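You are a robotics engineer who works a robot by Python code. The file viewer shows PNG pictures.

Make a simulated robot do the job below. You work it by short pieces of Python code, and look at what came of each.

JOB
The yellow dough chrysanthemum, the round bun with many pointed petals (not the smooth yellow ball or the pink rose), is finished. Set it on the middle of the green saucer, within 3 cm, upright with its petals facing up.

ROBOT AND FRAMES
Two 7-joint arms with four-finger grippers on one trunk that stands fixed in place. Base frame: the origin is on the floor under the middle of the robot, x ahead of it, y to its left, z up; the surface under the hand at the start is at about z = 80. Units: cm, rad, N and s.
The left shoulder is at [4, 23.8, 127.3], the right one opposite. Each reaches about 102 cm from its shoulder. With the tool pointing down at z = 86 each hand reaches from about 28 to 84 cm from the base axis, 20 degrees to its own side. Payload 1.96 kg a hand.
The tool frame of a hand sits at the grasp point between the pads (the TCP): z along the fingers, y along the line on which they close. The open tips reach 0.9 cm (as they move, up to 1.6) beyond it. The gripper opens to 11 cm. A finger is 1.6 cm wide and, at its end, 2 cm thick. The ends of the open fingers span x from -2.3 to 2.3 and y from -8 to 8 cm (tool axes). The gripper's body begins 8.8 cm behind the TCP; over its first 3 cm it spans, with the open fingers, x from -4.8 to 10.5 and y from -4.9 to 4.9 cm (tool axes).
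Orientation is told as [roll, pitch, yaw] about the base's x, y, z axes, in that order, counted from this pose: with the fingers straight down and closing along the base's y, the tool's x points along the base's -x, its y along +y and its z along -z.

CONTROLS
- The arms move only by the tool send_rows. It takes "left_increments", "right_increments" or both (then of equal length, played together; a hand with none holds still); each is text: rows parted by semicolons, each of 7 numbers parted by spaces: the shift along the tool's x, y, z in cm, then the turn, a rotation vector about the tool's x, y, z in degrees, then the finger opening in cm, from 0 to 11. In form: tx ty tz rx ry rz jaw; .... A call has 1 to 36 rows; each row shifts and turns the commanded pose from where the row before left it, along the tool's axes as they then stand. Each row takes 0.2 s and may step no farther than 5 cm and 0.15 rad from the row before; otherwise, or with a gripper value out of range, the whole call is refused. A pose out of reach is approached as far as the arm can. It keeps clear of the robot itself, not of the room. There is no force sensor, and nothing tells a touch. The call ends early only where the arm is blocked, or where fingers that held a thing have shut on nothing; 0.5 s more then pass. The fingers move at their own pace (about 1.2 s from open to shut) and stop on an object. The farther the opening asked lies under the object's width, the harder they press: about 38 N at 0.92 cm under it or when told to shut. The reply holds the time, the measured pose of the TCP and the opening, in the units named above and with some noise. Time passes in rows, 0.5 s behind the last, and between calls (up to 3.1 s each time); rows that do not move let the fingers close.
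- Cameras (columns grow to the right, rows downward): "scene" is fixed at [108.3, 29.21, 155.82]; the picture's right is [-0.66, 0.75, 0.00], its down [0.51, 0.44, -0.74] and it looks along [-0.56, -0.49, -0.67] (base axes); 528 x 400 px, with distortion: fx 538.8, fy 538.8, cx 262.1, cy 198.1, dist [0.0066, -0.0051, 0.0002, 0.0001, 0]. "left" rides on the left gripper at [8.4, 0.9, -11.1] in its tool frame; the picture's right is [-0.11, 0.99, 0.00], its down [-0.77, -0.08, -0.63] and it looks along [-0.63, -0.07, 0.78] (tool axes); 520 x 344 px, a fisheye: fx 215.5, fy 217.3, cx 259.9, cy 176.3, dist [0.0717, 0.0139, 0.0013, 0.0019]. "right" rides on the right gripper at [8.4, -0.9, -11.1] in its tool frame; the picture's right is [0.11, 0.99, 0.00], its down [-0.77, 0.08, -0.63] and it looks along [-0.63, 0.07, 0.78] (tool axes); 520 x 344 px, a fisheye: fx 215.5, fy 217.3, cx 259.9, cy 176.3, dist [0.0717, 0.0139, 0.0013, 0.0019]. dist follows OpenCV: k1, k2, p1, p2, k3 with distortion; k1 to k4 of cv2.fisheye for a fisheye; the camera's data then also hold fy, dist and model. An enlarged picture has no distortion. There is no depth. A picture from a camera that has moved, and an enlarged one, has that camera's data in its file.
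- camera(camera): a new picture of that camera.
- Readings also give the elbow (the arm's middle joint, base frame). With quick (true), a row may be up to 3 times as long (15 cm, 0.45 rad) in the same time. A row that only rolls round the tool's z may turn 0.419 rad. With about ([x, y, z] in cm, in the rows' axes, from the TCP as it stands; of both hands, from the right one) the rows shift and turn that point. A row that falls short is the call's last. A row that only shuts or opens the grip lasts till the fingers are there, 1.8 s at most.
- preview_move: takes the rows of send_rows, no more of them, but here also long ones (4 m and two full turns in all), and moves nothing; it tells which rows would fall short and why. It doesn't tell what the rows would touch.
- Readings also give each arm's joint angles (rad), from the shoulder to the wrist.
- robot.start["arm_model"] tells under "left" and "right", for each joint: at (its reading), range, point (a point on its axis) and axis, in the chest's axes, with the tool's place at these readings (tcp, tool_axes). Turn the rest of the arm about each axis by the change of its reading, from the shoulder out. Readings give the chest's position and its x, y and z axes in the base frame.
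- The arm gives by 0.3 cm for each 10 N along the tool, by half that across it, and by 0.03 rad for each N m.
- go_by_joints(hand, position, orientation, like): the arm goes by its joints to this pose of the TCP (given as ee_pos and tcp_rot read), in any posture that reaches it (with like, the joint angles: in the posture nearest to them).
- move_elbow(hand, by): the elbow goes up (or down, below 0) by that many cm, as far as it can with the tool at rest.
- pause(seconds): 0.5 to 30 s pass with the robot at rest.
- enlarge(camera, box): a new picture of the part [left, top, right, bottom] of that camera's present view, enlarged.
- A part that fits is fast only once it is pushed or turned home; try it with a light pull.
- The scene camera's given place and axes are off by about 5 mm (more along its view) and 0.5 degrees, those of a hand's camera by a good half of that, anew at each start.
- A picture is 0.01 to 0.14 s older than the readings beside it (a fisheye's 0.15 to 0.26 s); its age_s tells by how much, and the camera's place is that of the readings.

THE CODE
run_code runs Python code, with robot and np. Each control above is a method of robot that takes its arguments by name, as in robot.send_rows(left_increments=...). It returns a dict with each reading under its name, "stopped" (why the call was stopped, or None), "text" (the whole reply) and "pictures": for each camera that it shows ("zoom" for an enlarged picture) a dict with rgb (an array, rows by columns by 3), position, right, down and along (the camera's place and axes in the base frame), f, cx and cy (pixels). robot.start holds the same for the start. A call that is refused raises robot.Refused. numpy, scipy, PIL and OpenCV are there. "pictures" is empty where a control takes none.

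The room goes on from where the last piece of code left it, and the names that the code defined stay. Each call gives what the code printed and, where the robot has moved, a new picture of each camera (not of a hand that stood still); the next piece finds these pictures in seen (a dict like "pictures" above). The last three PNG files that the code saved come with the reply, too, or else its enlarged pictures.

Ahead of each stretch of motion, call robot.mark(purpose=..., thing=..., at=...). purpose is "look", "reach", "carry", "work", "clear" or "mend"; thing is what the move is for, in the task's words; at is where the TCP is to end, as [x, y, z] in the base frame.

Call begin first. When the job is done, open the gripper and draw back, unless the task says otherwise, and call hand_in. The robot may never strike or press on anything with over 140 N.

Request:
begin()

```text
The code runs in /workdir/runs/start0.
time: 0.0
left_ee_pos: [72.21, 21.92, 108.9]
left_tcp_rot: [-0.001, -0.001, -0.19]
left_gripper_width: 11.02
left_joint angles: [1.489, 0.483, -1.279, 1.229, 2.211, -2.234, 1.323]
left_elbow: [44.24, 41.33, 124.58]
right_ee_pos: [44.91, -27.73, 109.79]
right_tcp_rot: [0.002, 0.0, -0.191]
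right_gripper_width: 10.97
right_joint angles: [1.602, 0.988, -1.45, 2.231, -2.164, 2.063, -2.396]
right_elbow: [30.93, -58.86, 128.35]
chest position: [0.05, -0.05, 127.36]
chest axes: [[1.0, 0.0, 0.0], [0.0, 1.0, 0.0], [0.0, 0.0, 1.0]]
at 0 s; pictures: scene, right, left
```

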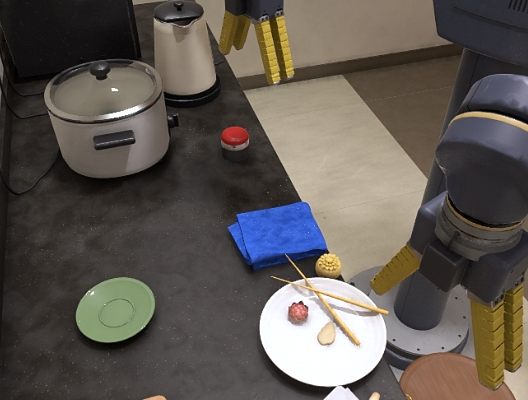

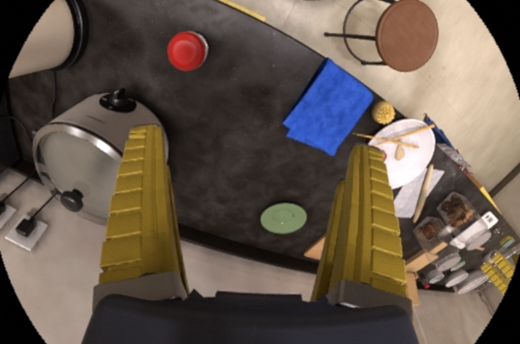

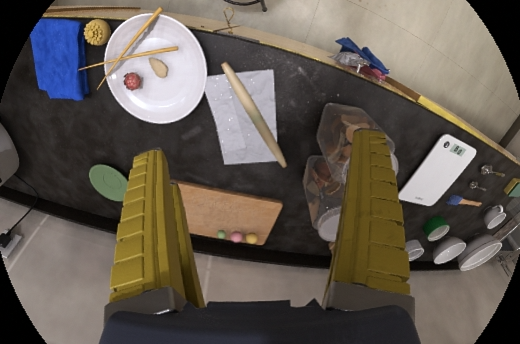

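```python
from PIL import Image
import cv2, json
S=robot.start
print(S.keys())
for k,p in S['pictures'].items():
    print(k,{a:b for a,b in p.items() if a!='rgb'})
print(S['arm_model'])
z1=robot.enlarge(camera='scene',box=[280,225,380,305])
z2=robot.enlarge(camera='scene',box=[60,265,170,355])
z3=robot.enlarge(camera='left',box=[55,0,145,80])
for z in (z1,z2,z3):
    print({a:b for a,b in z['pictures']['zoom'].items() if a!='rgb'}, z['pictures']['zoom']['rgb'].shape)
```

```text
dict_keys(['stopped', 'text', 'time', 'left_ee_pos', 'left_tcp_rot', 'left_gripper_width', 'left_joint angles', 'left_elbow', 'right_ee_pos', 'right_tcp_rot', 'right_gripper_width', 'right_joint angles', 'right_elbow', 'chest position', 'chest axes', 'pictures', 'arm_model'])
scene {'position': array([108.3 ,  29.21, 155.82]), 'right': array([-0.6572,  0.7537,  0.    ]), 'down': array([ 0.5081,  0.443 , -0.7386]), 'along': array([-0.5567, -0.4854, -0.6741]), 'f': 538.8, 'cx': 262.1, 'cy': 198.1, 'fy': 538.8, 'dist': array([ 0.0066, -0.0051,  0.0002,  0.0001,  0.    ]), 'model': 'radial', 'age_s': 0.059}
right {'position': array([ 36.55, -26.96, 120.7 ]), 'right': array([8.570e-02, 9.963e-01, 3.000e-04]), 'down': array([ 0.7733, -0.0668,  0.6304]), 'along': array([ 0.6282, -0.0538, -0.7763]), 'f': 215.5, 'cx': 259.9, 'cy': 176.3, 'fy': 217.3, 'dist': array([0.0717, 0.0139, 0.0013, 0.0019]), 'model': 'fisheye', 'age_s': 0.209}
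left {'position': array([ 64.19,  24.34, 119.92]), 'right': array([ 2.949e-01,  9.556e-01, -3.000e-04]), 'down': array([ 0.7419, -0.2287,  0.6303]), 'along': array([ 0.6022, -0.1861, -0.7763]), 'f': 215.5, 'cx': 259.9, 'cy': 176.3, 'fy': 217.3, 'dist': array([0.0717, 0.0139, 0.0013, 0.0019]), 'model': 'fisheye', 'age_s': 0.247}
{'left': {'at': [1.48842, 0.48398, -1.27845, 1.22819, 2.21133, -2.23367, 1.32331], 'range': [[-1.15192, 2.96706], [-0.40143, 2.56563], [-2.56563, 2.56563], [0.03491, 2.51327], [-2.86234, 2.86234], [-2.86234, 2.86234], [-3.00197, 3.00197]], 'point': [[4.0, 16.11, 0.0], [4.0, 23.83, 0.0], [15.71, 30.01, -0.97], [44.58, 41.62, -2.39], [54.91, 36.95, -0.57], [72.12, 21.96, 4.37], [72.13, 21.96, -1.13]], 'axis': [[0.0, -1.0, 0.0], [0.0822, 0.0, 0.9966], [-0.8821, -0.4653, 0.0728], [0.0549, -0.2551, -0.9654], [-0.7369, 0.642, -0.2116], [-0.8648, -0.0488, 0.4998], [-0.0004, 0.0, 1.0]], 'slides': [False, False, False, False, False, False, False], 'tcp': [72.13, 21.96, -18.41], 'tool_axes': [[-0.9818, 0.1899, -0.0004], [0.1899, 0.9818, 0.0001], [0.0004, 0.0, -1.0]]}, 'right': {'at': [1.60151, 0.98733, -1.45072, 2.23071, -2.16438, 2.0635, -2.39581], 'range': [[-1.15192, 2.96706], [-0.40143, 2.56563], [-2.56563, 2.56563], [0.03491, 2.51327], [-2.86234, 2.86234], [-2.86234, 2.86234], [-3.00197, 3.00197]], 'point': [[4.0, -16.11, 0.0], [4.0, -23.83, 0.0], [11.31, -34.91, 0.22], [31.09, -58.95, 1.23], [37.65, -49.65, 2.71], [44.99, -27.61, 5.15], [44.99, -27.61, -0.35]], 'axis': [[0.0, -1.0, 0.0], [0.0306, 0.0, -0.9995], [0.5506, -0.8346, 0.0169], [-0.1303, -0.066, 0.9893], [0.3139, 0.9437, 0.1043], [-0.455, 0.7366, -0.5004], [0.0001, -0.0002, -1.0]], 'slides': [False, False, False, False, False, False, False], 'tcp': [44.99, -27.62, -17.64], 'tool_axes': [[-0.9815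, 0.1912, -0.0001], [0.1912, 0.9815, -0.0002], [0.0001, -0.0002, -1.0]]}}
{'position': array([108.3 ,  29.21, 155.82]), 'right': array([-0.6572,  0.7537,  0.    ]), 'down': array([ 0.5081,  0.443 , -0.7386]), 'along': array([-0.5567, -0.4854, -0.6741]), 'f': 2690.9, 'cx': -75.1, 'cy': -134.4, 'age_s': 0.059} (399, 528, 3)
{'position': array([108.3 ,  29.21, 155.82]), 'right': array([-0.6572,  0.7537,  0.    ]), 'down': array([ 0.5081,  0.443 , -0.7386]), 'along': array([-0.5567, -0.4854, -0.6741]), 'f': 2393.0, 'cx': 916.8, 'cy': -297.0, 'age_s': 0.059} (399, 528, 3)
{'position': array([ 64.19,  24.34, 119.92]), 'right': array([ 2.949e-01,  9.556e-01, -3.000e-04]), 'down': array([ 0.7419, -0.2287,  0.6303]), 'along': array([ 0.6022, -0.1861, -0.7763]), 'f': 545.6, 'cx': 852.2, 'cy': 761.6, 'age_s': 0.247} (520, 520, 3)
at 0 s; pictures: 002_zoom.png, 003_zoom.png, 004_zoom.png
```

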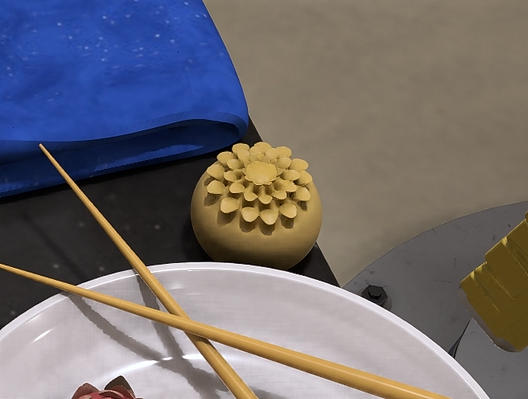

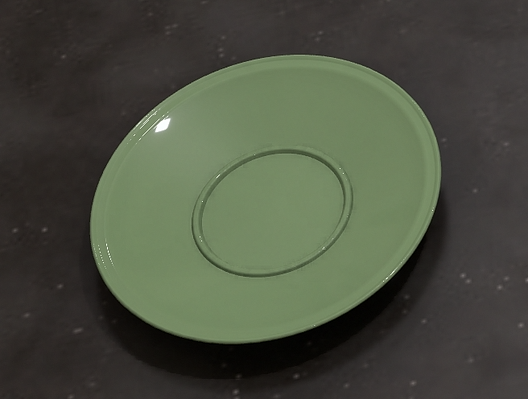

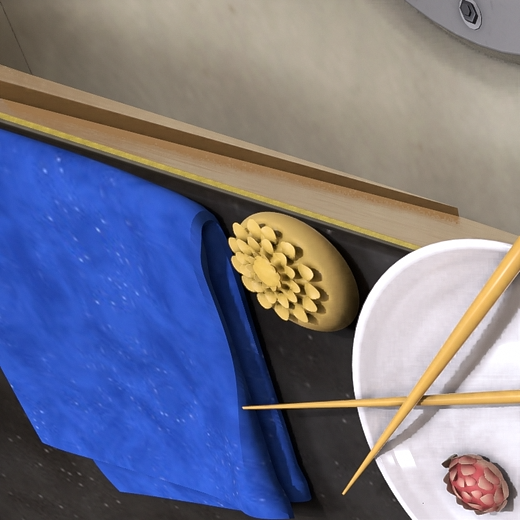

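```python
z4=robot.enlarge(camera='right',box=[345,75,435,165])
z5=robot.enlarge(camera='right',box=[250,190,320,250])
z6=robot.enlarge(camera='left',box=[75,150,140,215])
Z={i:z['pictures']['zoom'] for i,z in enumerate((z1,z2,z3,z4,z5,z6),1)}
def ray(p,u,v):
    x=(u-p['cx'])/p['f']; y=(v-p['cy'])/p.get('fy',p['f'])
    if p.get('model')=='fisheye':
        K=np.array([[p['f'],0,p['cx']],[0,p['fy'],p['cy']],[0,0,1]])
        td=np.hypot(x,y); t=td; k=p['dist']
        for _ in range(30):
            t=td/(1+k[0]*t**2+k[1]*t**4+k[2]*t**6+k[3]*t**8)*0.5+0.5*t
        d=np.array([x/td*np.sin(t),y/td*np.sin(t),np.cos(t)])
    else: d=np.array([x,y,1.])
    w=d[0]*p['right']+d[1]*p['down']+d[2]*p['along']
    return np.array(p['position'],float),w/np.linalg.norm(w)
def onz(p,u,v,z):
    o,d=ray(p,u,v); return o+d*(z-o[2])/d[2]
def tri(*obs):
    A=np.zeros((3,3));b=np.zeros(3);rs=[ray(*o) for o in obs]
    for o,d in rs:
        M=np.eye(3)-np.outer(d,d);A+=M;b+=M@o
    X=np.linalg.solve(A,b)
    return X.round(2),[round(float(np.linalg.norm(np.cross(X-o,d))),2) for o,d in rs]
def proj(p,X):
    w=np.array(X,float)-p['position']; d=np.array([w@p['right'],w@p['down'],w@p['along']])
    if p.get('model')=='fisheye':
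        r=np.hypot(d[0],d[1]);t=np.arctan2(r,d[2]);k=p['dist']
        td=t*(1+k[0]*t**2+k[1]*t**4+k[2]*t**6+k[3]*t**8)
        x,y=d[0]/r*td,d[1]/r*td
    else: x,y=d[0]/d[2],d[1]/d[2]
    return np.array([p['cx']+p['f']*x,p['cy']+p.get('fy',p['f'])*y])
print(tri((Z[1],260,172),(Z[3],265,271)))
```

```text
(array([53.93, -2.6 , 84.5 ]), [0.29, 0.29])
at 0 s; pictures: 005_zoom.png, 006_zoom.png, 007_zoom.png
```

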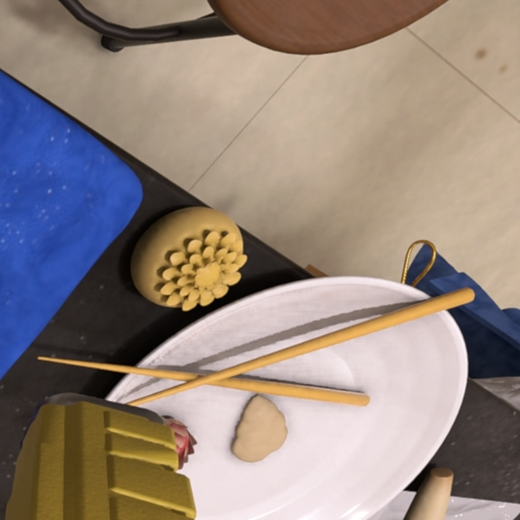

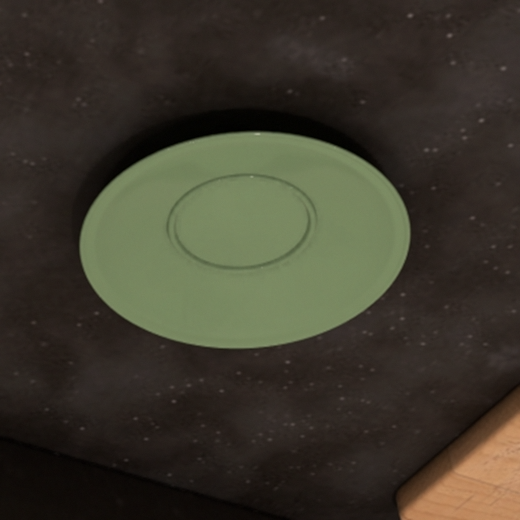

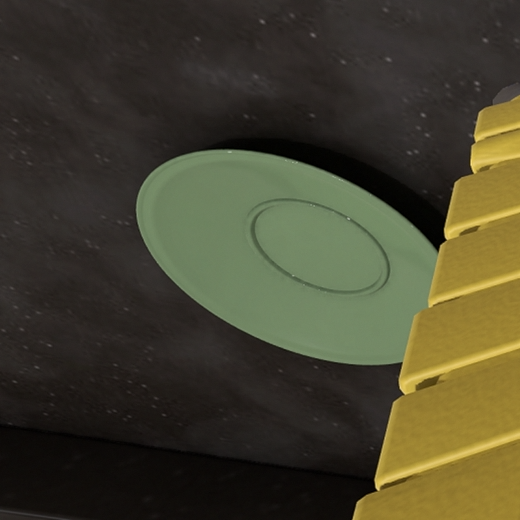

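```python
print('bun top',tri((Z[1],260,172),(Z[3],265,271),(Z[4],208,275)))
print(tri((Z[3],265,271),(Z[4],208,275)),tri((Z[1],260,172),(Z[4],208,275)))
print('saucer',tri((Z[2],272,211),(Z[5],242,221),(Z[6],318,246)))
print(tri((Z[5],242,221),(Z[6],318,246)))
print('stick tip',tri((Z[1],41,145),(Z[3],243,408),(Z[4],38,358)))
# top-down maps
def topdown(p,z,x0,x1,y0,y1,s=20):
    xs=np.arange(x0,x1,1/s);ys=np.arange(y0,y1,1/s)
    X,Y=np.meshgrid(xs,ys,indexing='ij')
    W=np.stack([X,Y,np.full_like(X,z)],-1)-p['position']
    a,b,c=W@p['right'],W@p['down'],W@p['along']
    if p.get('model')=='fisheye':
        r=np.hypot(a,b);t=np.arctan2(r,c);k=p['dist']
        td=t*(1+k[0]*t**2+k[1]*t**4+k[2]*t**6+k[3]*t**8);x,y=a/r*td,b/r*td
    else: x,y=a/c,b/c
    im=cv2.remap(np.ascontiguousarray(p['rgb']),(p['cx']+p['f']*x).astype('f4'),(p['cy']+p.get('fy',p['f'])*y).astype('f4'),cv2.INTER_LINEAR)
    for x in range(int(np.ceil(x0)),int(x1)):
        if x%2==0:
            r=int((x-x0)*s);cv2.line(im,(0,r),(8,r),(255,0,0));cv2.putText(im,str(x),(10,r+4),0,.35,(255,60,60))
    for y in range(int(np.ceil(y0)),int(y1)):
        if y%2==0:
            c=int((y-y0)*s);cv2.line(im,(c,0),(c,8),(255,0,0));cv2.putText(im,str(y),(c-8,20),0,.35,(255,60,60))
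    return im
ims=[topdown(Z[i],82,46,66,-12,8,20) for i in (1,3,4)]
Image.fromarray(np.hstack(ims)).save('td.png')
```

```text
bun top (array([53.57, -2.98, 83.87]), [0.32, 0.36, 0.1])
(array([53.73, -2.89, 83.58]), [0.14, 0.14]) (array([53.36, -3.1 , 84.05]), [0.04, 0.04])
saucer (array([ 83.95, -24.25,  80.8 ]), [0.22, 0.12, 0.25])
(array([ 84.17, -24.26,  80.57]), [0.09, 0.09])
stick tip (array([57.44, -9.81, 83.54]), [0.32, 0.37, 0.12])
at 0 s; pictures: td.png
```

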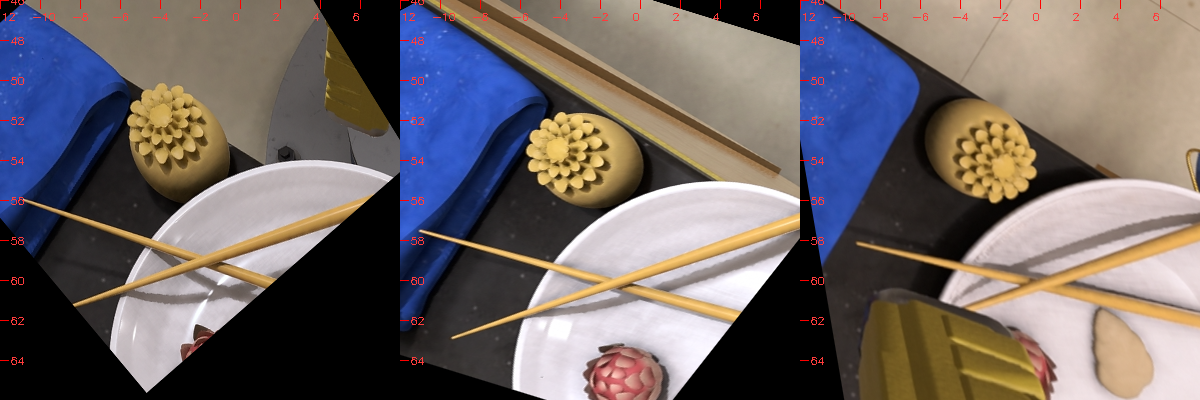

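```python
a=robot.enlarge(camera='scene',box=[195,0,325,100])['pictures']['zoom']
b=robot.enlarge(camera='scene',box=[350,220,528,400])['pictures']['zoom']
c=robot.enlarge(camera='scene',box=[215,190,415,400])['pictures']['zoom']
Z[7],Z[8],Z[9]=a,b,c
```

```text
at 0 s; pictures: 008_zoom.png, 009_zoom.png, 010_zoom.png
```

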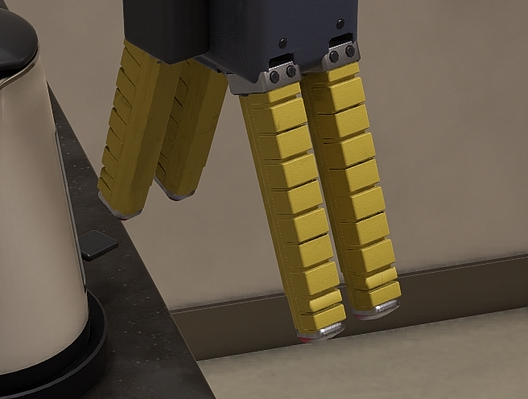

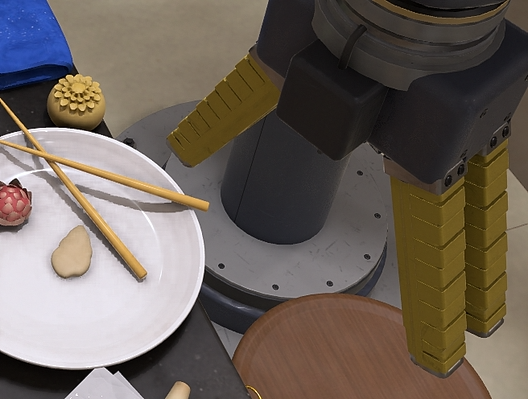

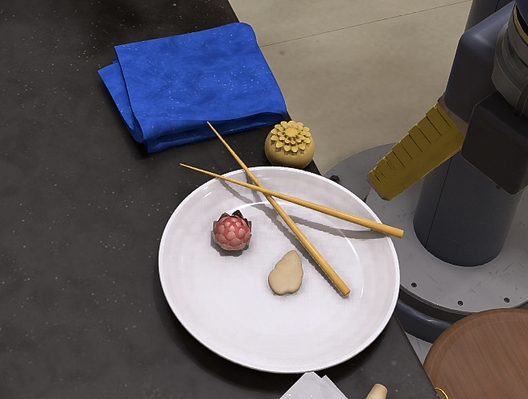

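```python
from scipy.optimize import least_squares
Z[10]=robot.enlarge(camera='scene',box=[295,238,361,292])['pictures']['zoom']
Z[11]=robot.enlarge(camera='left',box=[70,8,125,60])['pictures']['zoom']
Z[12]=robot.enlarge(camera='right',box=[355,88,410,143])['pictures']['zoom']
for i in (10,11,12): print(Z[i]['rgb'].shape,Z[i]['f'])
```

```text
(399, 528, 3) 3987.1
(520, 520, 3) 879.3
(520, 520, 3) 1407.9
at 0 s; pictures: 011_zoom.png, 012_zoom.png, 013_zoom.png
```

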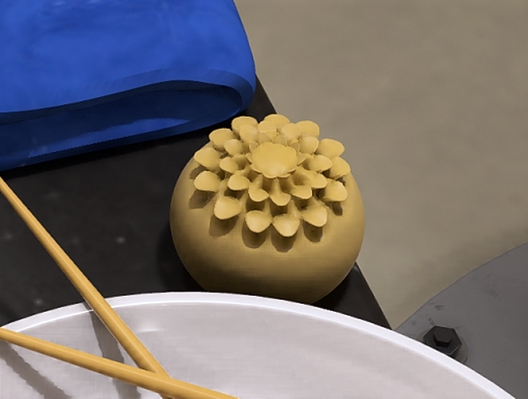

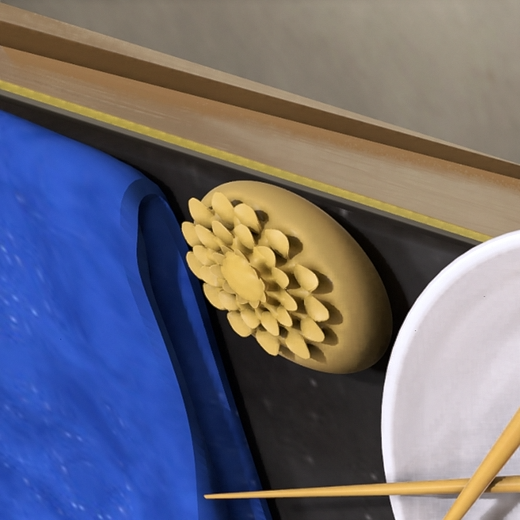

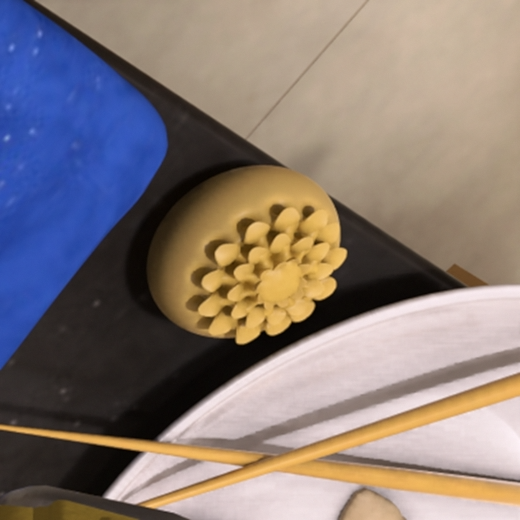

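```python
top={10:(273,159),11:(241,277),12:(280,283)}
T,e=tri(*[(Z[i],*top[i]) for i in top]);print(T,e)
# shift each camera so that its ray passes through T (local correction)
def shifted(p,ref,uv):
    o,d=ray(ref,*uv);off=(T-o)-((T-o)@d)*d
    q=dict(p);q['position']=p['position']+off;return q
C={i:shifted(Z[i],Z[j],top[j]) for i,j in {1:10,9:10,10:10,3:11,11:11,4:12,12:12}.items()}
sil={10:[(170,215),(176,186),(190,162),(175,245),(190,275),(365,215),(361,245),(345,278),(320,300),(357,185)],
     11:[(250,181),(225,183),(300,199),(340,229),(375,275),(392,325),(380,360),(345,374),(310,367)],
     12:[(148,265),(158,228),(190,192),(230,171),(265,165),(305,175),(333,203),(158,303),(185,329),(215,338)]}
def res(q):
    c=q[:3];s=np.array([q[3],q[3],q[4]]);r=[]
    for i in sil:
        for uv in sil[i]:
            o,d=ray(C[i],*uv);o=(o-c)/s;d=d/s;d/=np.linalg.norm(d)
            r.append((np.linalg.norm(np.cross(o,d))-1)*q[3])
    return r
f=least_squares(res,[53.6,-3,81.7,2.4,1.9]);print('bun',f.x.round(2),np.std(f.fun));B=f.x
rim={9:[(158,262),(175,205),(215,175),(265,166),(330,182),(380,222),(400,275),(385,330),(340,364),(285,373),(220,355),(178,318)],
     11:[(382,420),(392,345),(425,282),(470,246),(515,230),(392,500)],12:[(105,495),(160,435),(230,381),(300,339),(380,306),(460,288),(515,285)],
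     4:[(467,360),(450,425),(400,487),(440,302)]}
def res2(q):
    return [np.linalg.norm(onz(C[i],*uv,q[2])[:2]-q[:2])-q[3] for i in rim for uv in rim[i]]
f=least_squares(res2,[66,4,82,10.7]);print('plate',f.x.round(2),np.std(f.fun));P=f.x
t1=tri((C[1],41,145),(C[3],243,408),(C[4],38,358));e1=tri((C[9],346,294),(C[4],368,401));print(t1,e1)
t2=tri((C[9],180,164),(C[3],343,493));e2=tri((C[9],403,234),(C[4],472,295));print(t2,e2)
print('cloth corner',tri((C[10],250,85),(C[11],140,185),(C[12],166,145)))
print('cloth edge',[onz(C[12],*uv,81.5).round(1) for uv in [(166,145),(140,200),(70,275),(0,368)]])
print('cloth bottom',[onz(C[11],*uv,80).round(1) for uv in [(205,325),(240,420),(270,515)]],[onz(C[10],*uv,80).round(1) for uv in [(205,128),(100,153),(10,170)]])
for z in (79.5,80,80.5):
  print('edge',z,[onz(C[10],*uv,z).round(1) for uv in [(258,80),(390,325)]],[onz(C[12],*uv,z).round(1) for uv in [(45,0),(450,277)]],[onz(C[11],*uv,z).round(1) for uv in [(0,98),(465,246)]])
```

```text
[53.59 -2.97 83.88] [0.32, 0.36, 0.1]
bun [53.61 -2.93 81.75  2.32  2.09] 0.03234203064893044
plate [64.85  3.9  82.49 10.09] 0.09750146677801949
(array([57.44, -9.81, 83.54]), [0.05, 0.04, 0.02]) (array([62.95,  9.77, 81.32]), [0.1, 0.1])
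(array([62.57, -8.77, 82.92]), [0.01, 0.01]) (array([56.05, 10.56, 83.09]), [0.02, 0.02])
cloth corner (array([50.37, -5.79, 81.62]), [0.1, 0.1, 0.06])
cloth edge [array([50.5, -5.8, 81.5]), array([51.9, -6.1, 81.5]), array([53.9, -7.5, 81.5]), array([56.7, -8.9, 81.5])]
cloth bottom [array([53.1, -8.3, 80. ]), array([55.4, -9.6, 80. ]), array([ 58. , -11.3,  80. ])] [array([50.9, -6.6, 80. ]), array([53.3, -8.1, 80. ]), array([55.2, -9.4, 80. ])]
edge 79.5 [array([48.3, -6.8, 79.5]), array([52.7,  0.3, 79.5])] [array([47. , -9. , 79.5]), array([55.9,  4.9, 79.5])] [array([47. , -9.5, 79.5]), array([54. ,  1.7, 79.5])]
edge 80 [array([48.7, -6.6, 80. ]), array([53.1,  0.5, 80. ])] [array([46.9, -9.2, 80. ]), array([55.6,  4.5, 80. ])] [array([47.2, -9.1, 80. ]), array([54.1,  2. , 80. ])]
edge 80.5 [array([49.1, -6.3, 80.5]), array([53.4,  0.7, 80.5])] [array([46.8, -9.4, 80.5]), array([55.4,  4.1, 80.5])] [array([47.4, -8.7, 80.5]), array([54.2,  2.3, 80.5])]
at 0 s; pictures: none, as the robot has not moved
```

```python
from scipy.spatial.transform import Rotation as Rot, Slerp
def segd(p,a,b):
    a=np.array(a)[:2];b=np.array(b)[:2];t=np.clip(((p-a)@(b-a))/((b-a)@(b-a)),0,1)
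    return np.linalg.norm(p-(a+t[:,None]*(b-a)),axis=1).min()
for w,off in ((6.0,0),(6.2,-.2)):
  for ang in range(-60,-19,5):
    u=np.array([np.cos(np.radians(ang)),np.sin(np.radians(ang))]);v=np.array([-u[1],u[0]])
    pts=np.array([B[:2]+u*(s*a+off)+v*b for s in (1,-1) for a in np.linspace(w/2,w/2+2.2,6) for b in np.linspace(-2.3,2.3,9)])
    print(w,ang,'plate %.2f stick %.2f cloth %.2f'%(np.linalg.norm(pts-P[:2],axis=1).min()-P[3],segd(pts,t1[0],e1[0])-.15,segd(pts,(51,-5.6),(58,-9.8))))
R0=np.diag([-1.,1,-1])
def RofE(e): return Rot.from_euler('xyz',e).as_matrix()@R0
def EofR(R): return Rot.from_matrix(R@R0.T).as_euler('xyz')
print(RofE(S['right_tcp_rot']).T.round(3))
def rows_from(p0,Rr,path):
    out=[];p=np.array(p0,float);R=Rr
    for (q,Q,j) in path:
        t=R.T@(np.array(q)-p);r=Rot.from_matrix(R.T@Q).as_rotvec(degrees=True)
        out.append(' '.join('%.3f'%x for x in (*t,*r,j)));p=np.array(q,float);R=Q
    return '; '.join(out)
p0=np.array(S['right_ee_pos']);Rs=RofE(S['right_tcp_rot'])
for lean in (0,8,12,16,20):
    Rg=RofE([0,-np.radians(lean),np.radians(50)]);Rp=RofE([0,-np.radians(lean),np.radians(0)])
    path=[([53.6,-2.9,92],Rg,6),([53.6,-2.9,82.4],Rg,6),([53.6,-2.9,90],Rg,6),([84,-24.25,88],Rp,6),([84,-24.25,83],Rp,6)]
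    print(lean,robot.preview_move(right_increments=rows_from(p0,Rs,path))['text'])
```

```text
6.0 -60 plate 1.10 stick 0.07 cloth 0.03
6.0 -55 plate 0.95 stick -0.08 cloth 0.05
6.0 -50 plate 0.67 stick -0.11 cloth 0.05
6.0 -45 plate 0.40 stick -0.04 cloth 0.14
6.0 -40 plate 0.08 stick -0.05 cloth 0.54
6.0 -35 plate -0.34 stick -0.08 cloth 0.97
6.0 -30 plate -0.78 stick -0.09 cloth 1.38
6.0 -25 plate -1.19 stick -0.10 cloth 1.65
6.0 -20 plate -1.56 stick 0.04 cloth 1.83
6.2 -60 plate 1.18 stick 0.14 cloth 0.00
6.2 -55 plate 0.94 stick -0.00 cloth 0.01
6.2 -50 plate 0.66 stick -0.11 cloth 0.06
6.2 -45 plate 0.40 stick -0.13 cloth 0.16
6.2 -40 plate 0.08 stick -0.10 cloth 0.56
6.2 -35 plate -0.34 stick -0.13 cloth 0.98
6.2 -30 plate -0.77 stick -0.11 cloth 1.38
6.2 -25 plate -1.17 stick -0.01 cloth 1.64
6.2 -20 plate -1.53 stick 0.14 cloth 1.92
[[-0.982  0.19   0.   ]
 [ 0.19   0.982  0.002]
 [ 0.     0.002 -1.   ]]
0 right hand would fall short: row 4, 5 (row 4: joint 7 at its end (1 is at the shoulder); short by 20.7 cm and 0.489 rad; no clear posture reaches the last pose from here; it does with the tool turned by [0.0, -0.524, 0.0] rad about the base axes)
8 right hand would fall short: row 4, 5 (row 4: joint 7 at its end (1 is at the shoulder); short by 8.0 cm and 0.175 rad; no clear posture reaches the last pose from here; it does with the tool turned by [0.0, -0.524, 0.0] rad about the base axes)
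12 right hand would fall short: row 4, 5 (row 4: joint 7 at its end (1 is at the shoulder); short by 2.8 cm and 0.07 rad; another posture of the arm reaches the last pose)
16 every row is in reach
20 every row is in reach
at 0 s; pictures: scene
```

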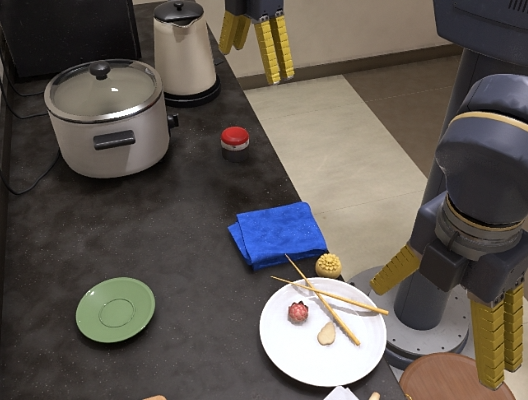

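```python
Z[13]=robot.enlarge(camera='scene',box=[250,45,310,92])['pictures']['zoom']
Z[14]=robot.enlarge(camera='scene',box=[465,340,528,398])['pictures']['zoom']
Z[15]=robot.enlarge(camera='scene',box=[362,240,428,300])['pictures']['zoom']
srim={2:[(90,232),(105,168),(160,103),(230,66),(305,55),(385,77),(430,125),(441,178),(420,242),(370,298),(300,334),(235,343),(160,328),(110,288)],
5:[(80,245),(110,182),(180,142),(255,131),(330,145),(390,185),(410,235),(385,290),(320,332),(235,348),(150,331),(98,290)],
6:[(136,208),(160,165),(225,149),(300,161),(380,198),(165,268),(230,324),(300,355),(370,365)]}
ring={2:[(197,225),(215,182),(250,158),(295,149),(335,167),(348,200),(330,240),(290,267),(250,274),(212,258)],
5:[(171,228),(195,188),(248,176),(295,190),(313,220),(290,254),(238,268),(190,257)],6:[(250,222),(288,199),(345,218),(385,265),(352,292),(295,277)]}
for nm,D in (('rim',srim),('ring',ring)):
    f=least_squares(lambda q:[np.linalg.norm(onz(Z[i],*uv,q[2])[:2]-q[:2])-q[3] for i in D for uv in D[i]],[84,-24,81,5]);print(nm,f.x.round(2),np.std(f.fun))
```

```text
rim [ 83.87 -24.28  82.07   6.41] 0.17618063326830402
ring [ 83.87 -24.29  80.89   2.79] 0.16266175098968572
at 0 s; pictures: 020_zoom.png, 021_zoom.png, 022_zoom.png
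```

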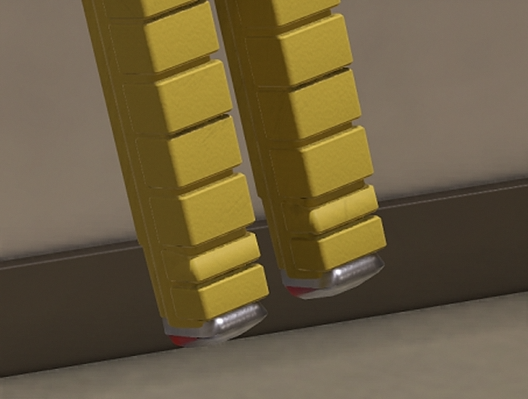

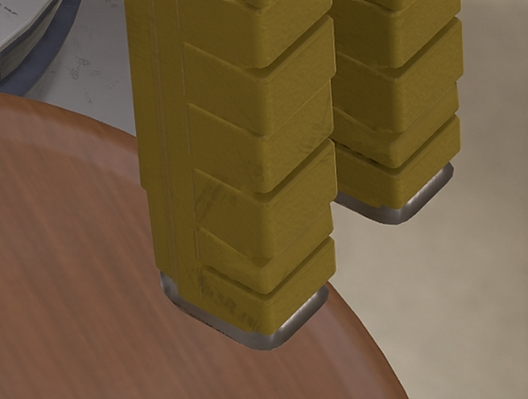

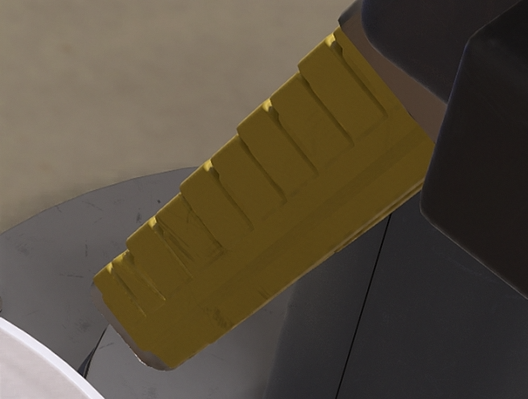

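```python
def ease(t): return t*t*(3-2*t)
def bez(pts,t):
    pts=[np.array(p,float) for p in pts]
    while len(pts)>1: pts=[a*(1-t)+b*t for a,b in zip(pts,pts[1:])]
    return pts[0]
def curve(pts,Ra,Rb,ja,jb,n,r0=0,r1=1):
    ts=np.linspace(0,1,400);Q=np.array([bez(pts,t) for t in ts]);L=np.r_[0,np.cumsum(np.linalg.norm(np.diff(Q,axis=0),axis=1))]
    sl=Slerp([0,1],Rot.from_matrix([Ra,Rb]));out=[]
    for k in range(1,n+1):
        s=ease(k/n);t=np.interp(s*L[-1],L,ts)
        out.append((bez(pts,t),sl(np.clip((s-r0)/(r1-r0),0,1)).as_matrix(),ja+(jb-ja)*min(1,k/(0.6*n))))
    return out
Bc=B[:3].copy();SC=np.array([83.9,-24.28,82.45])
for lean in (13,14,15,16):
    Rg=RofE([0,-np.radians(lean),np.radians(44)]);Rp=RofE([0,-np.radians(lean),0])
    G=Bc-0.8*Rg[:,2];Pl=SC-0.8*Rp[:,2]
    path=[(G-6*Rg[:,2],Rg,5.5),(G,Rg,5.5),(G-7*Rg[:,2],Rg,4.2),(Pl+[0,0,4],Rp,4.2),(Pl-[0,0,.3],Rp,4.2),(Pl-8*Rp[:,2],Rp,5.5)]
    print(lean,robot.preview_move(right_increments=rows_from(p0,Rs,path))['text'])
```

```text
13 right hand would fall short: row 4, 5 (row 4: joint 7 at its end (1 is at the shoulder); short by 1.1 cm and 0.017 rad; another posture of the arm reaches the last pose)
14 right hand would fall short: row 5 (row 5: joint 7 at its end (1 is at the shoulder); short by 4.4 cm and 0.0 rad; another posture of the arm reaches the last pose)
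15 right hand would fall short: row 5 (row 5: joint 7 at its end (1 is at the shoulder); short by 1.1 cm and 0.0 rad; another posture of the arm reaches the last pose)
16 every row is in reach
at 0 s; pictures: scene
```

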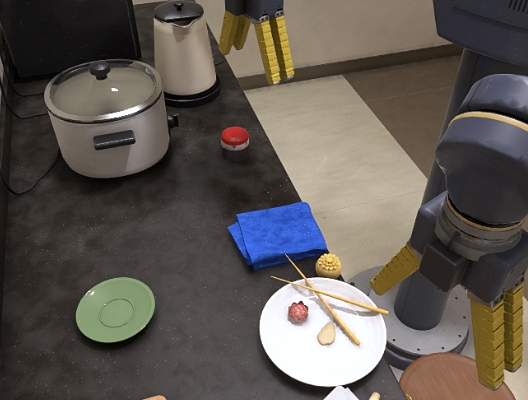

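```python
for lean in (14,15,16):
  for yaw in (-10,10,20):
    Rg=RofE([0,-np.radians(lean),np.radians(44)]);Rp=RofE([0,-np.radians(lean),np.radians(yaw)])
    G=Bc-0.8*Rg[:,2];Pl=SC-0.8*Rp[:,2]
    path=[(G-6*Rg[:,2],Rg,5.5),(G,Rg,5.5),(G-7*Rg[:,2],Rg,4.2),(Pl+[0,0,4],Rp,4.2),(Pl-[0,0,.3],Rp,4.2),(Pl-8*Rp[:,2],Rp,5.5)]
    print(lean,yaw,robot.preview_move(right_increments=rows_from(p0,Rs,path))['text'])
```

```text
14 -10 every row is in reach
14 10 right hand would fall short: row 4, 5, 6 (row 4: joint 7 at its end (1 is at the shoulder); short by 5.8 cm and 0.087 rad; another posture of the arm reaches the last pose)
14 20 right hand would fall short: row 4, 5, 6 (row 4: joint 7 at its end (1 is at the shoulder); short by 11.7 cm and 0.122 rad; another posture of the arm reaches the last pose)
15 -10 every row is in reach
15 10 right hand would fall short: row 4, 5, 6 (row 4: joint 7 at its end (1 is at the shoulder); short by 4.7 cm and 0.07 rad; another posture of the arm reaches the last pose)
15 20 right hand would fall short: row 4, 5, 6 (row 4: joint 7 at its end (1 is at the shoulder); short by 10.9 cm and 0.122 rad; another posture of the arm reaches the last pose)
16 -10 every row is in reach
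16 10 right hand would fall short: row 4, 5, 6 (row 4: joint 7 at its end (1 is at the shoulder); short by 3.9 cm and 0.07 rad; another posture of the arm reaches the last pose)
16 20 right hand would fall short: row 4, 5, 6 (row 4: joint 7 at its end (1 is at the shoulder); short by 10.1 cm and 0.105 rad; another posture of the arm reaches the last pose)
at 0 s; pictures: scene
```

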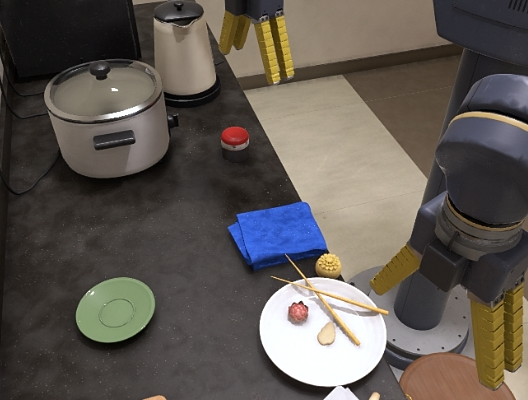

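```python
lean=14.5
Rg=RofE([0,-np.radians(lean),np.radians(44)]);Rp=RofE([0,-np.radians(lean),np.radians(-10)])
G=Bc-0.8*Rg[:,2];H=G-4.8*Rg[:,2]
path=curve([p0,H-9*Rg[:,2],H],Rs,Rg,11,5.5,14,0,0.95)
rows=rows_from(p0,Rs,path)
pv=robot.preview_move(right_increments=rows)['text'];print(pv)
if 'every row' in pv:
    robot.mark(purpose='reach',thing='yellow dough chrysanthemum',at=G.round(2).tolist())
    r=robot.send_rows(right_increments=rows);print(r['text'],H,EofR(Rg))
```

```text
every row is in reach
time: 3.3
left_ee_pos: [72.21, 21.91, 108.91]
left_tcp_rot: [-0.001, -0.001, -0.192]
left_gripper_width: 11.02
left_joint angles: [1.489, 0.483, -1.279, 1.229, 2.211, -2.234, 1.323]
left_elbow: [44.24, 41.33, 124.58]
right_ee_pos: [52.67, -3.78, 86.83]
right_tcp_rot: [-0.001, -0.248, 0.767]
right_gripper_width: 5.62
right_joint angles: [1.421, 0.445, -1.89, 1.93, -2.402, 1.293, -2.644]
right_elbow: [44.38, -40.03, 120.2]
right joints allow a turn about the tool's z of: [6.109, -1.047]
chest position: [0.05, -0.05, 127.36]
chest axes: [[1.0, 0.0, 0.0], [0.0, 1.0, 0.0], [0.0, 0.0, 1.0]] [52.60213414 -3.90696007 87.16830082] [-5.55111512e-17 -2.53072742e-01  7.67944871e-01]
at 3 s; pictures: scene, right
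```

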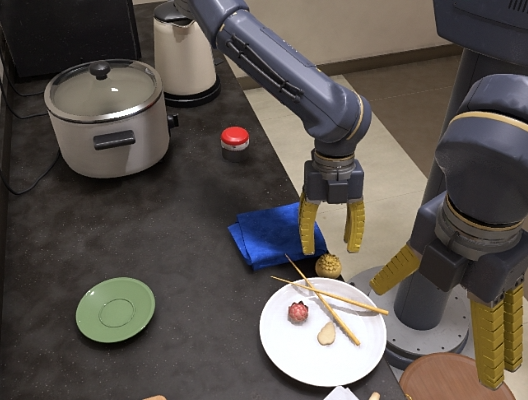

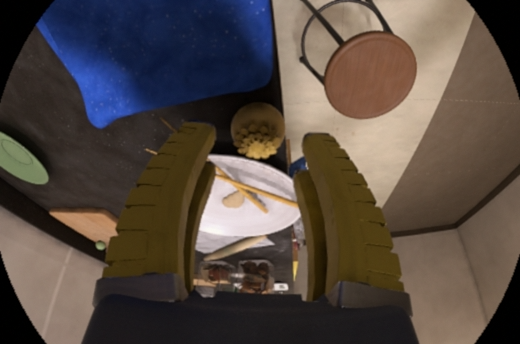

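```python
e1_=robot.enlarge(camera='scene',box=[275,190,385,295]);Z[16]=e1_['pictures']['zoom']
e2_=robot.enlarge(camera='right',box=[140,70,370,220]);Z[17]=e2_['pictures']['zoom']
Z[18]=robot.enlarge(camera='left',box=[45,0,135,80])['pictures']['zoom']
print(e2_['text'])
for i in (16,17,18): print({a:b for a,b in Z[i].items() if a!='rgb'},Z[i]['rgb'].shape)
```

```text
1.95 times; it has an f, cx and cy of its own
{'position': array([108.3 ,  29.21, 155.82]), 'right': array([-0.6572,  0.7537,  0.    ]), 'down': array([ 0.5081,  0.443 , -0.7386]), 'along': array([-0.5567, -0.4854, -0.6741]), 'f': 2048.2, 'cx': 5.9, 'cy': 30.9, 'age_s': 0.086} (399, 528, 3)
{'position': array([ 45.33, -12.03,  95.59]), 'right': array([-0.7623,  0.6466, -0.0278]), 'down': array([0.3714, 0.4722, 0.7995]), 'along': array([ 0.53  ,  0.5992, -0.6001]), 'f': 420.8, 'cx': 272.8, 'cy': 333.2, 'age_s': 0.203} (520, 520, 3)
{'position': array([ 64.19,  24.33, 119.92]), 'right': array([ 2.950e-01,  9.556e-01, -1.000e-04]), 'down': array([ 0.7419, -0.2289,  0.6303]), 'along': array([ 0.6022, -0.186 , -0.7763]), 'f': 318.9, 'cx': 683.7, 'cy': 683.7, 'age_s': 0.241} (520, 520, 3)
at 3 s; pictures: 041_zoom.png, 042_zoom.png, 043_zoom.png
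```

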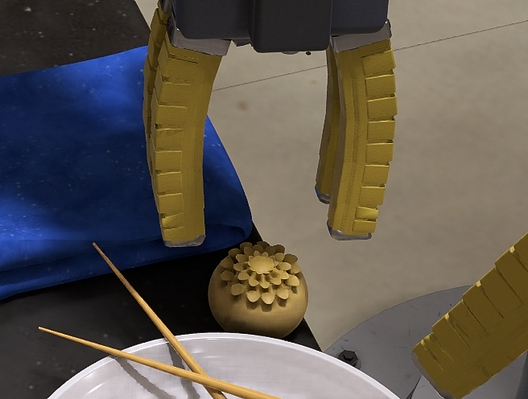

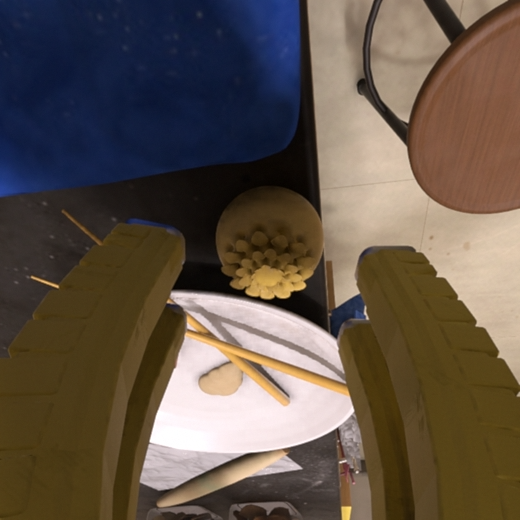

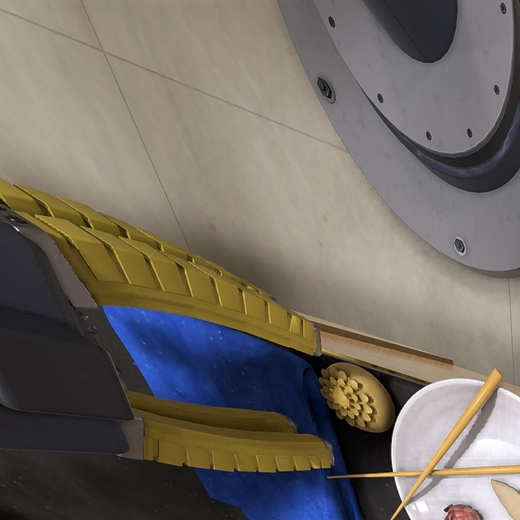

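```python
pc=np.array(r['right_ee_pos']);Rc=RofE(r['right_tcp_rot'])
Z[19]=robot.enlarge(camera='scene',box=[290,222,374,290])['pictures']['zoom']
def overlay(p,pc,Rc,w,bc,sc=2):
    im=cv2.resize(np.ascontiguousarray(p['rgb']),None,fx=sc,fy=sc,interpolation=cv2.INTER_CUBIC)
    im=(255*(im/255.)**0.7).astype('u1')
    q=lambda X:tuple(int(round(x)) for x in (proj(p,X)+.5)*sc-.5)
    for sx in (1,-1):
        for sy in (1,-1):
            cs=[pc+Rc@np.array([sx*a,sy*b,1.5]) for a,b in((.7,w/2),(2.3,w/2),(2.3,w/2+2),(.7,w/2+2))]
            for k in range(4): cv2.line(im,q(cs[k]),q(cs[(k+1)%4]),(0,255,0))
    d=bc-p['position'];d/=np.linalg.norm(d);a=np.cross(d,[0,0,1]);a/=np.linalg.norm(a);b=np.cross(d,a)
    for t in np.linspace(0,6.28,60): cv2.circle(im,q(bc+np.array([B[3],B[3],B[4]])*(a*np.cos(t)+b*np.sin(t))),1,(255,0,0))
    cv2.circle(im,q(bc+T-Bc),3,(255,0,0))
    cv2.line(im,q(t1[0]),q(e1[0]),(255,0,255));cv2.line(im,q(t2[0]),q(e2[0]),(255,0,255))
    return im
C[19]=shifted(Z[19],Z[10],top[10]);C[18]=shifted(Z[18],Z[11],top[11])
for n,p in (('o1',C[19]),('o2',Z[17]),('o3',C[18])): Image.fromarray(overlay(p,pc,Rc,5.62,Bc)).save(n+'.png')
print(Rc.T@(Bc-pc))
```

```text
[ 0.02133225 -0.03775008  5.23839596]
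at 3 s; pictures: o1.png, o2.png, o3.png
```

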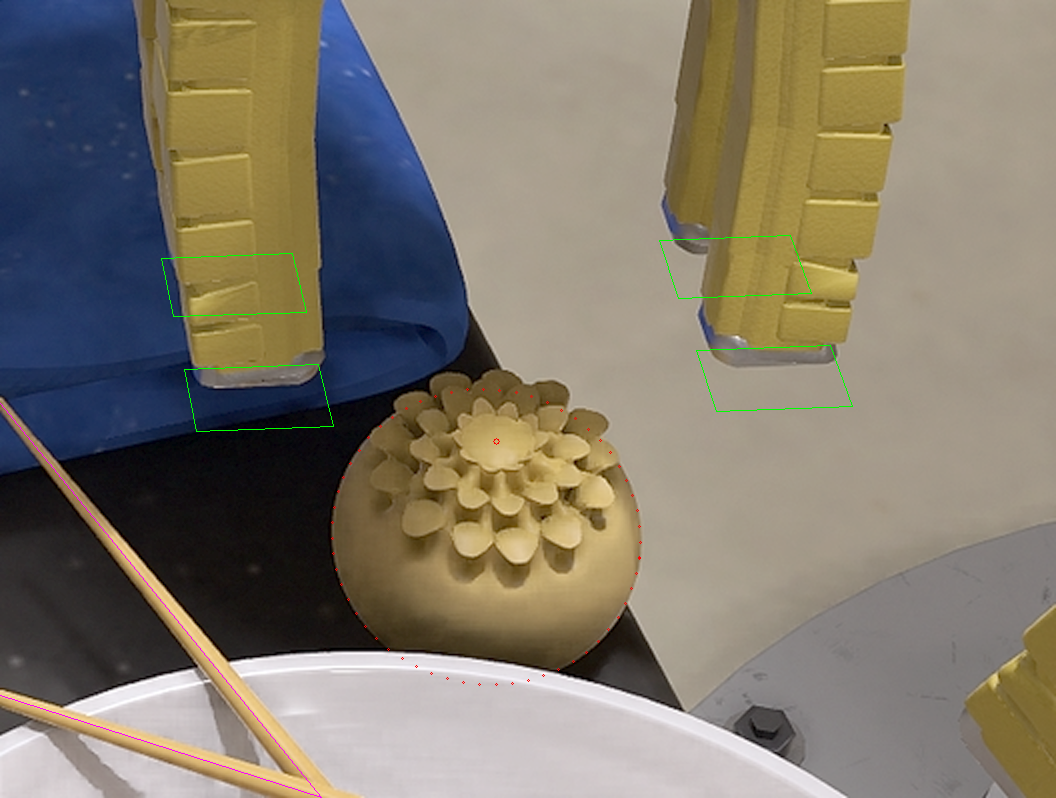

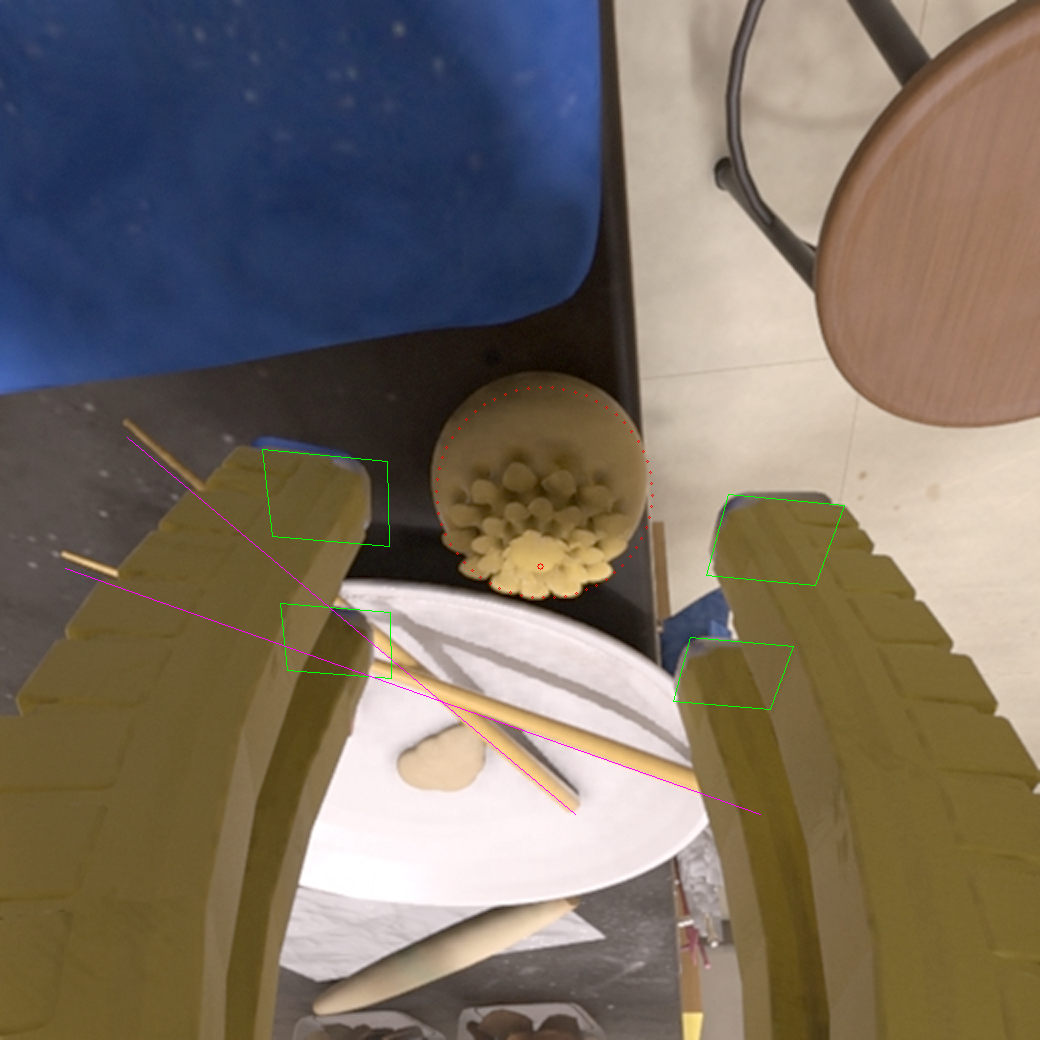

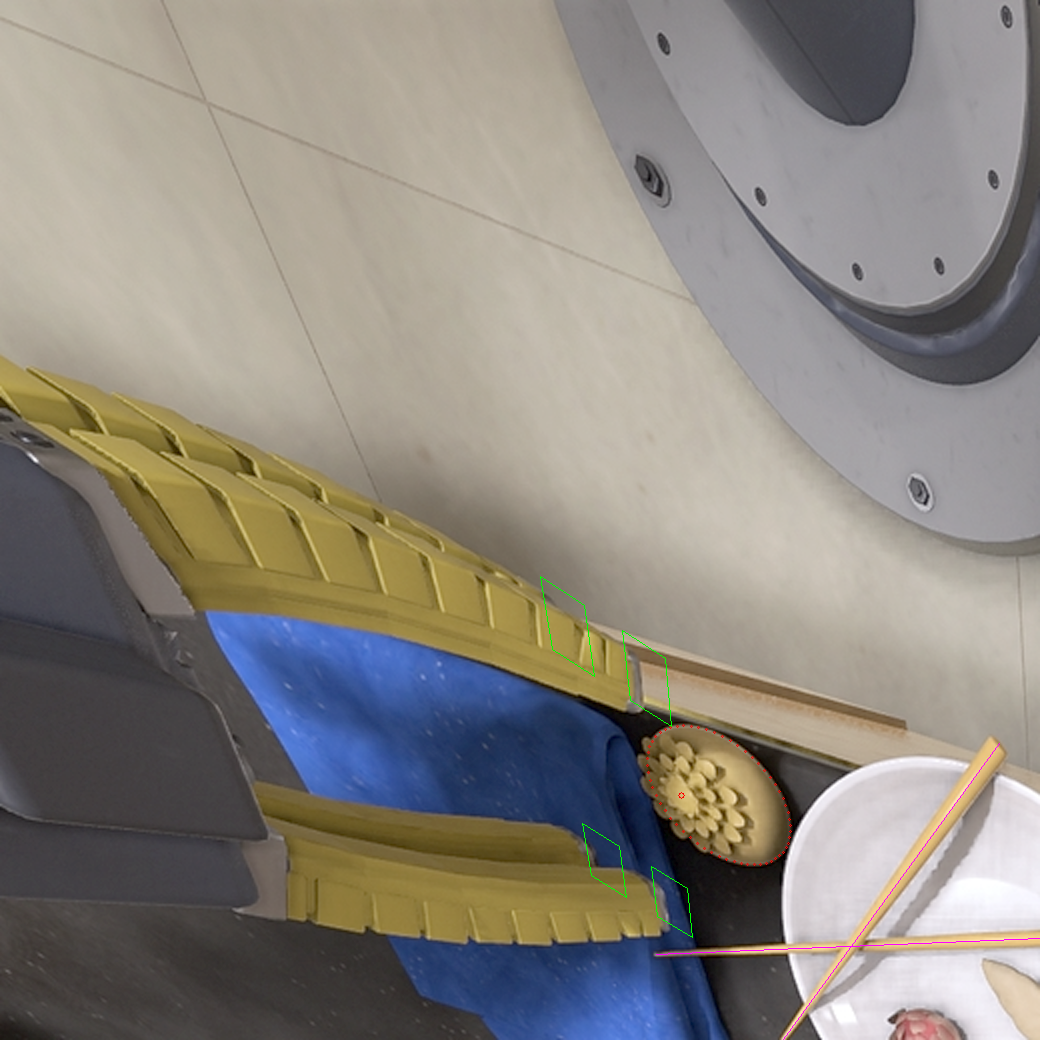

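```python
C[17]=shifted(Z[17],Z[17],(267.5,276))
tl=lambda X:(Rc.T@(np.array(X)-pc)).round(2)
for nm,obs in {'+y inner -x':[(C[19],358,179),(C[18],318,355.5),(C[17],339,346)],'-y inner -x':[(C[19],160,189),(C[18],330,446),(C[17],186,332)],'-y outer -x':[(C[19],99,192),(C[18],333,465)],'+y outer -x':[(C[19],418,181),(C[18],319,328)],
  '+y inner +x':[(C[19],333,103),(C[17],363,248)]}.items():
    X,e=tri(*obs);print(nm,tl(X),e)
X,e=tri((Z[17],267.5,276),(Z[12],280,283),(Z[11],241,277));print('top by hand cams',X,e,tl(X))
X,e=tri((Z[17],267.5,276),(Z[10],273,159),(Z[12],280,283),(Z[11],241,277));print('top by all',X,e,tl(X))
for s in (.15,.2,.25,.3,.35): print('stick',tl(t1[0]+s*(e1[0]-t1[0])))
print('cloth',[tl(onz(C[17],*uv,81.6)) for uv in [(285,150),(215,166),(150,177),(100,183)]])
print('plate',[tl(onz(C[17],*uv,82.5)) for uv in [(175,290),(220,292),(265,302),(320,328)]])
print(robot.camera(camera='right')['text'])
```

```text
+y inner -x [-1.84  2.84  0.81] [0.06, 0.06, 0.0]
-y inner -x [-1.9  -3.05  0.87] [0.11, 0.22, 0.13]
-y outer -x [-1.94 -4.76  0.88] [0.05, 0.05]
+y outer -x [-2.15  4.55  0.79] [0.02, 0.02]
+y inner +x [2.26 2.84 0.89] [0.05, 0.05]
top by hand cams [53.73 -2.94 83.51] [0.09, 0.17, 0.14] [-0.49 -0.13  3.55]
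top by all [53.56 -3.05 83.77] [0.16, 0.35, 0.1, 0.36] [-0.36 -0.09  3.25]
stick [-0.94 -6.11  3.98]
stick [-1.76 -5.59  4.3 ]
stick [-2.58 -5.08  4.63]
stick [-3.41 -4.56  4.95]
stick [-4.23 -4.05  5.27]
cloth [array([4.03, 0.13, 4.37]), array([ 3.14, -2.36,  4.6 ]), array([ 2.42, -4.82,  4.79]), array([ 1.94, -6.79,  4.91])]
plate [array([-2.91, -4.18,  5.21]), array([-2.77, -2.08,  5.17]), array([-3.19,  0.07,  5.27]), array([-4.79,  3.05,  5.68])]
taken
at 3 s; pictures: none, as the robot has not moved
```

```python
for z in (81.2,81.6,82,82.4):
    print(z)
    print(' r',[tl(onz(C[17],*uv,z)) for uv in [(215,166),(150,177),(100,183)]])
    print(' l',[tl(onz(C[11],*uv,z)) for uv in [(150,290),(185,380),(203,470)]])
    print(' s',[tl(onz(C[10],*uv,z)) for uv in [(160,93),(80,120),(10,136)]])
```

```text
81.2
 r [array([ 2.99, -2.41,  5.05]), array([ 2.25, -4.94,  5.24]), array([ 1.76, -6.96,  5.37])]
 l [array([ 4.68, -2.82,  4.63]), array([ 4.03, -5.14,  4.79]), array([ 3.83, -8.  ,  4.85])]
 s [array([ 4.67, -2.01,  4.63]), array([ 3.9 , -4.1 ,  4.82]), array([ 3.48, -5.89,  4.93])]
81.6
 r [array([ 3.14, -2.36,  4.6 ]), array([ 2.42, -4.82,  4.79]), array([ 1.94, -6.79,  4.91])]
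 l [array([ 4.27, -2.66,  4.32]), array([ 3.63, -4.96,  4.48]), array([ 3.43, -7.79,  4.53])]
 s [array([ 4.23, -2.08,  4.33]), array([ 3.46, -4.16,  4.52]), array([ 3.04, -5.94,  4.63])]
82
 r [array([ 3.29, -2.31,  4.15]), array([ 2.58, -4.71,  4.33]), array([ 2.12, -6.62,  4.45])]
 l [array([ 3.87, -2.51,  4.01]), array([ 3.23, -4.78,  4.17]), array([ 3.04, -7.58,  4.22])]
 s [array([ 3.78, -2.15,  4.03]), array([ 3.02, -4.22,  4.22]), array([ 2.6 , -5.99,  4.33])]
82.4
 r [array([ 3.43, -2.27,  3.7 ]), array([ 2.75, -4.59,  3.88]), array([ 2.3 , -6.45,  3.99])]
 l [array([ 3.46, -2.35,  3.7 ]), array([ 2.83, -4.6 ,  3.86]), array([ 2.64, -7.37,  3.91])]
 s [array([ 3.34, -2.22,  3.73]), array([ 2.58, -4.28,  3.92]), array([ 2.16, -6.04,  4.03])]
at 3 s; pictures: none, as the robot has not moved
```

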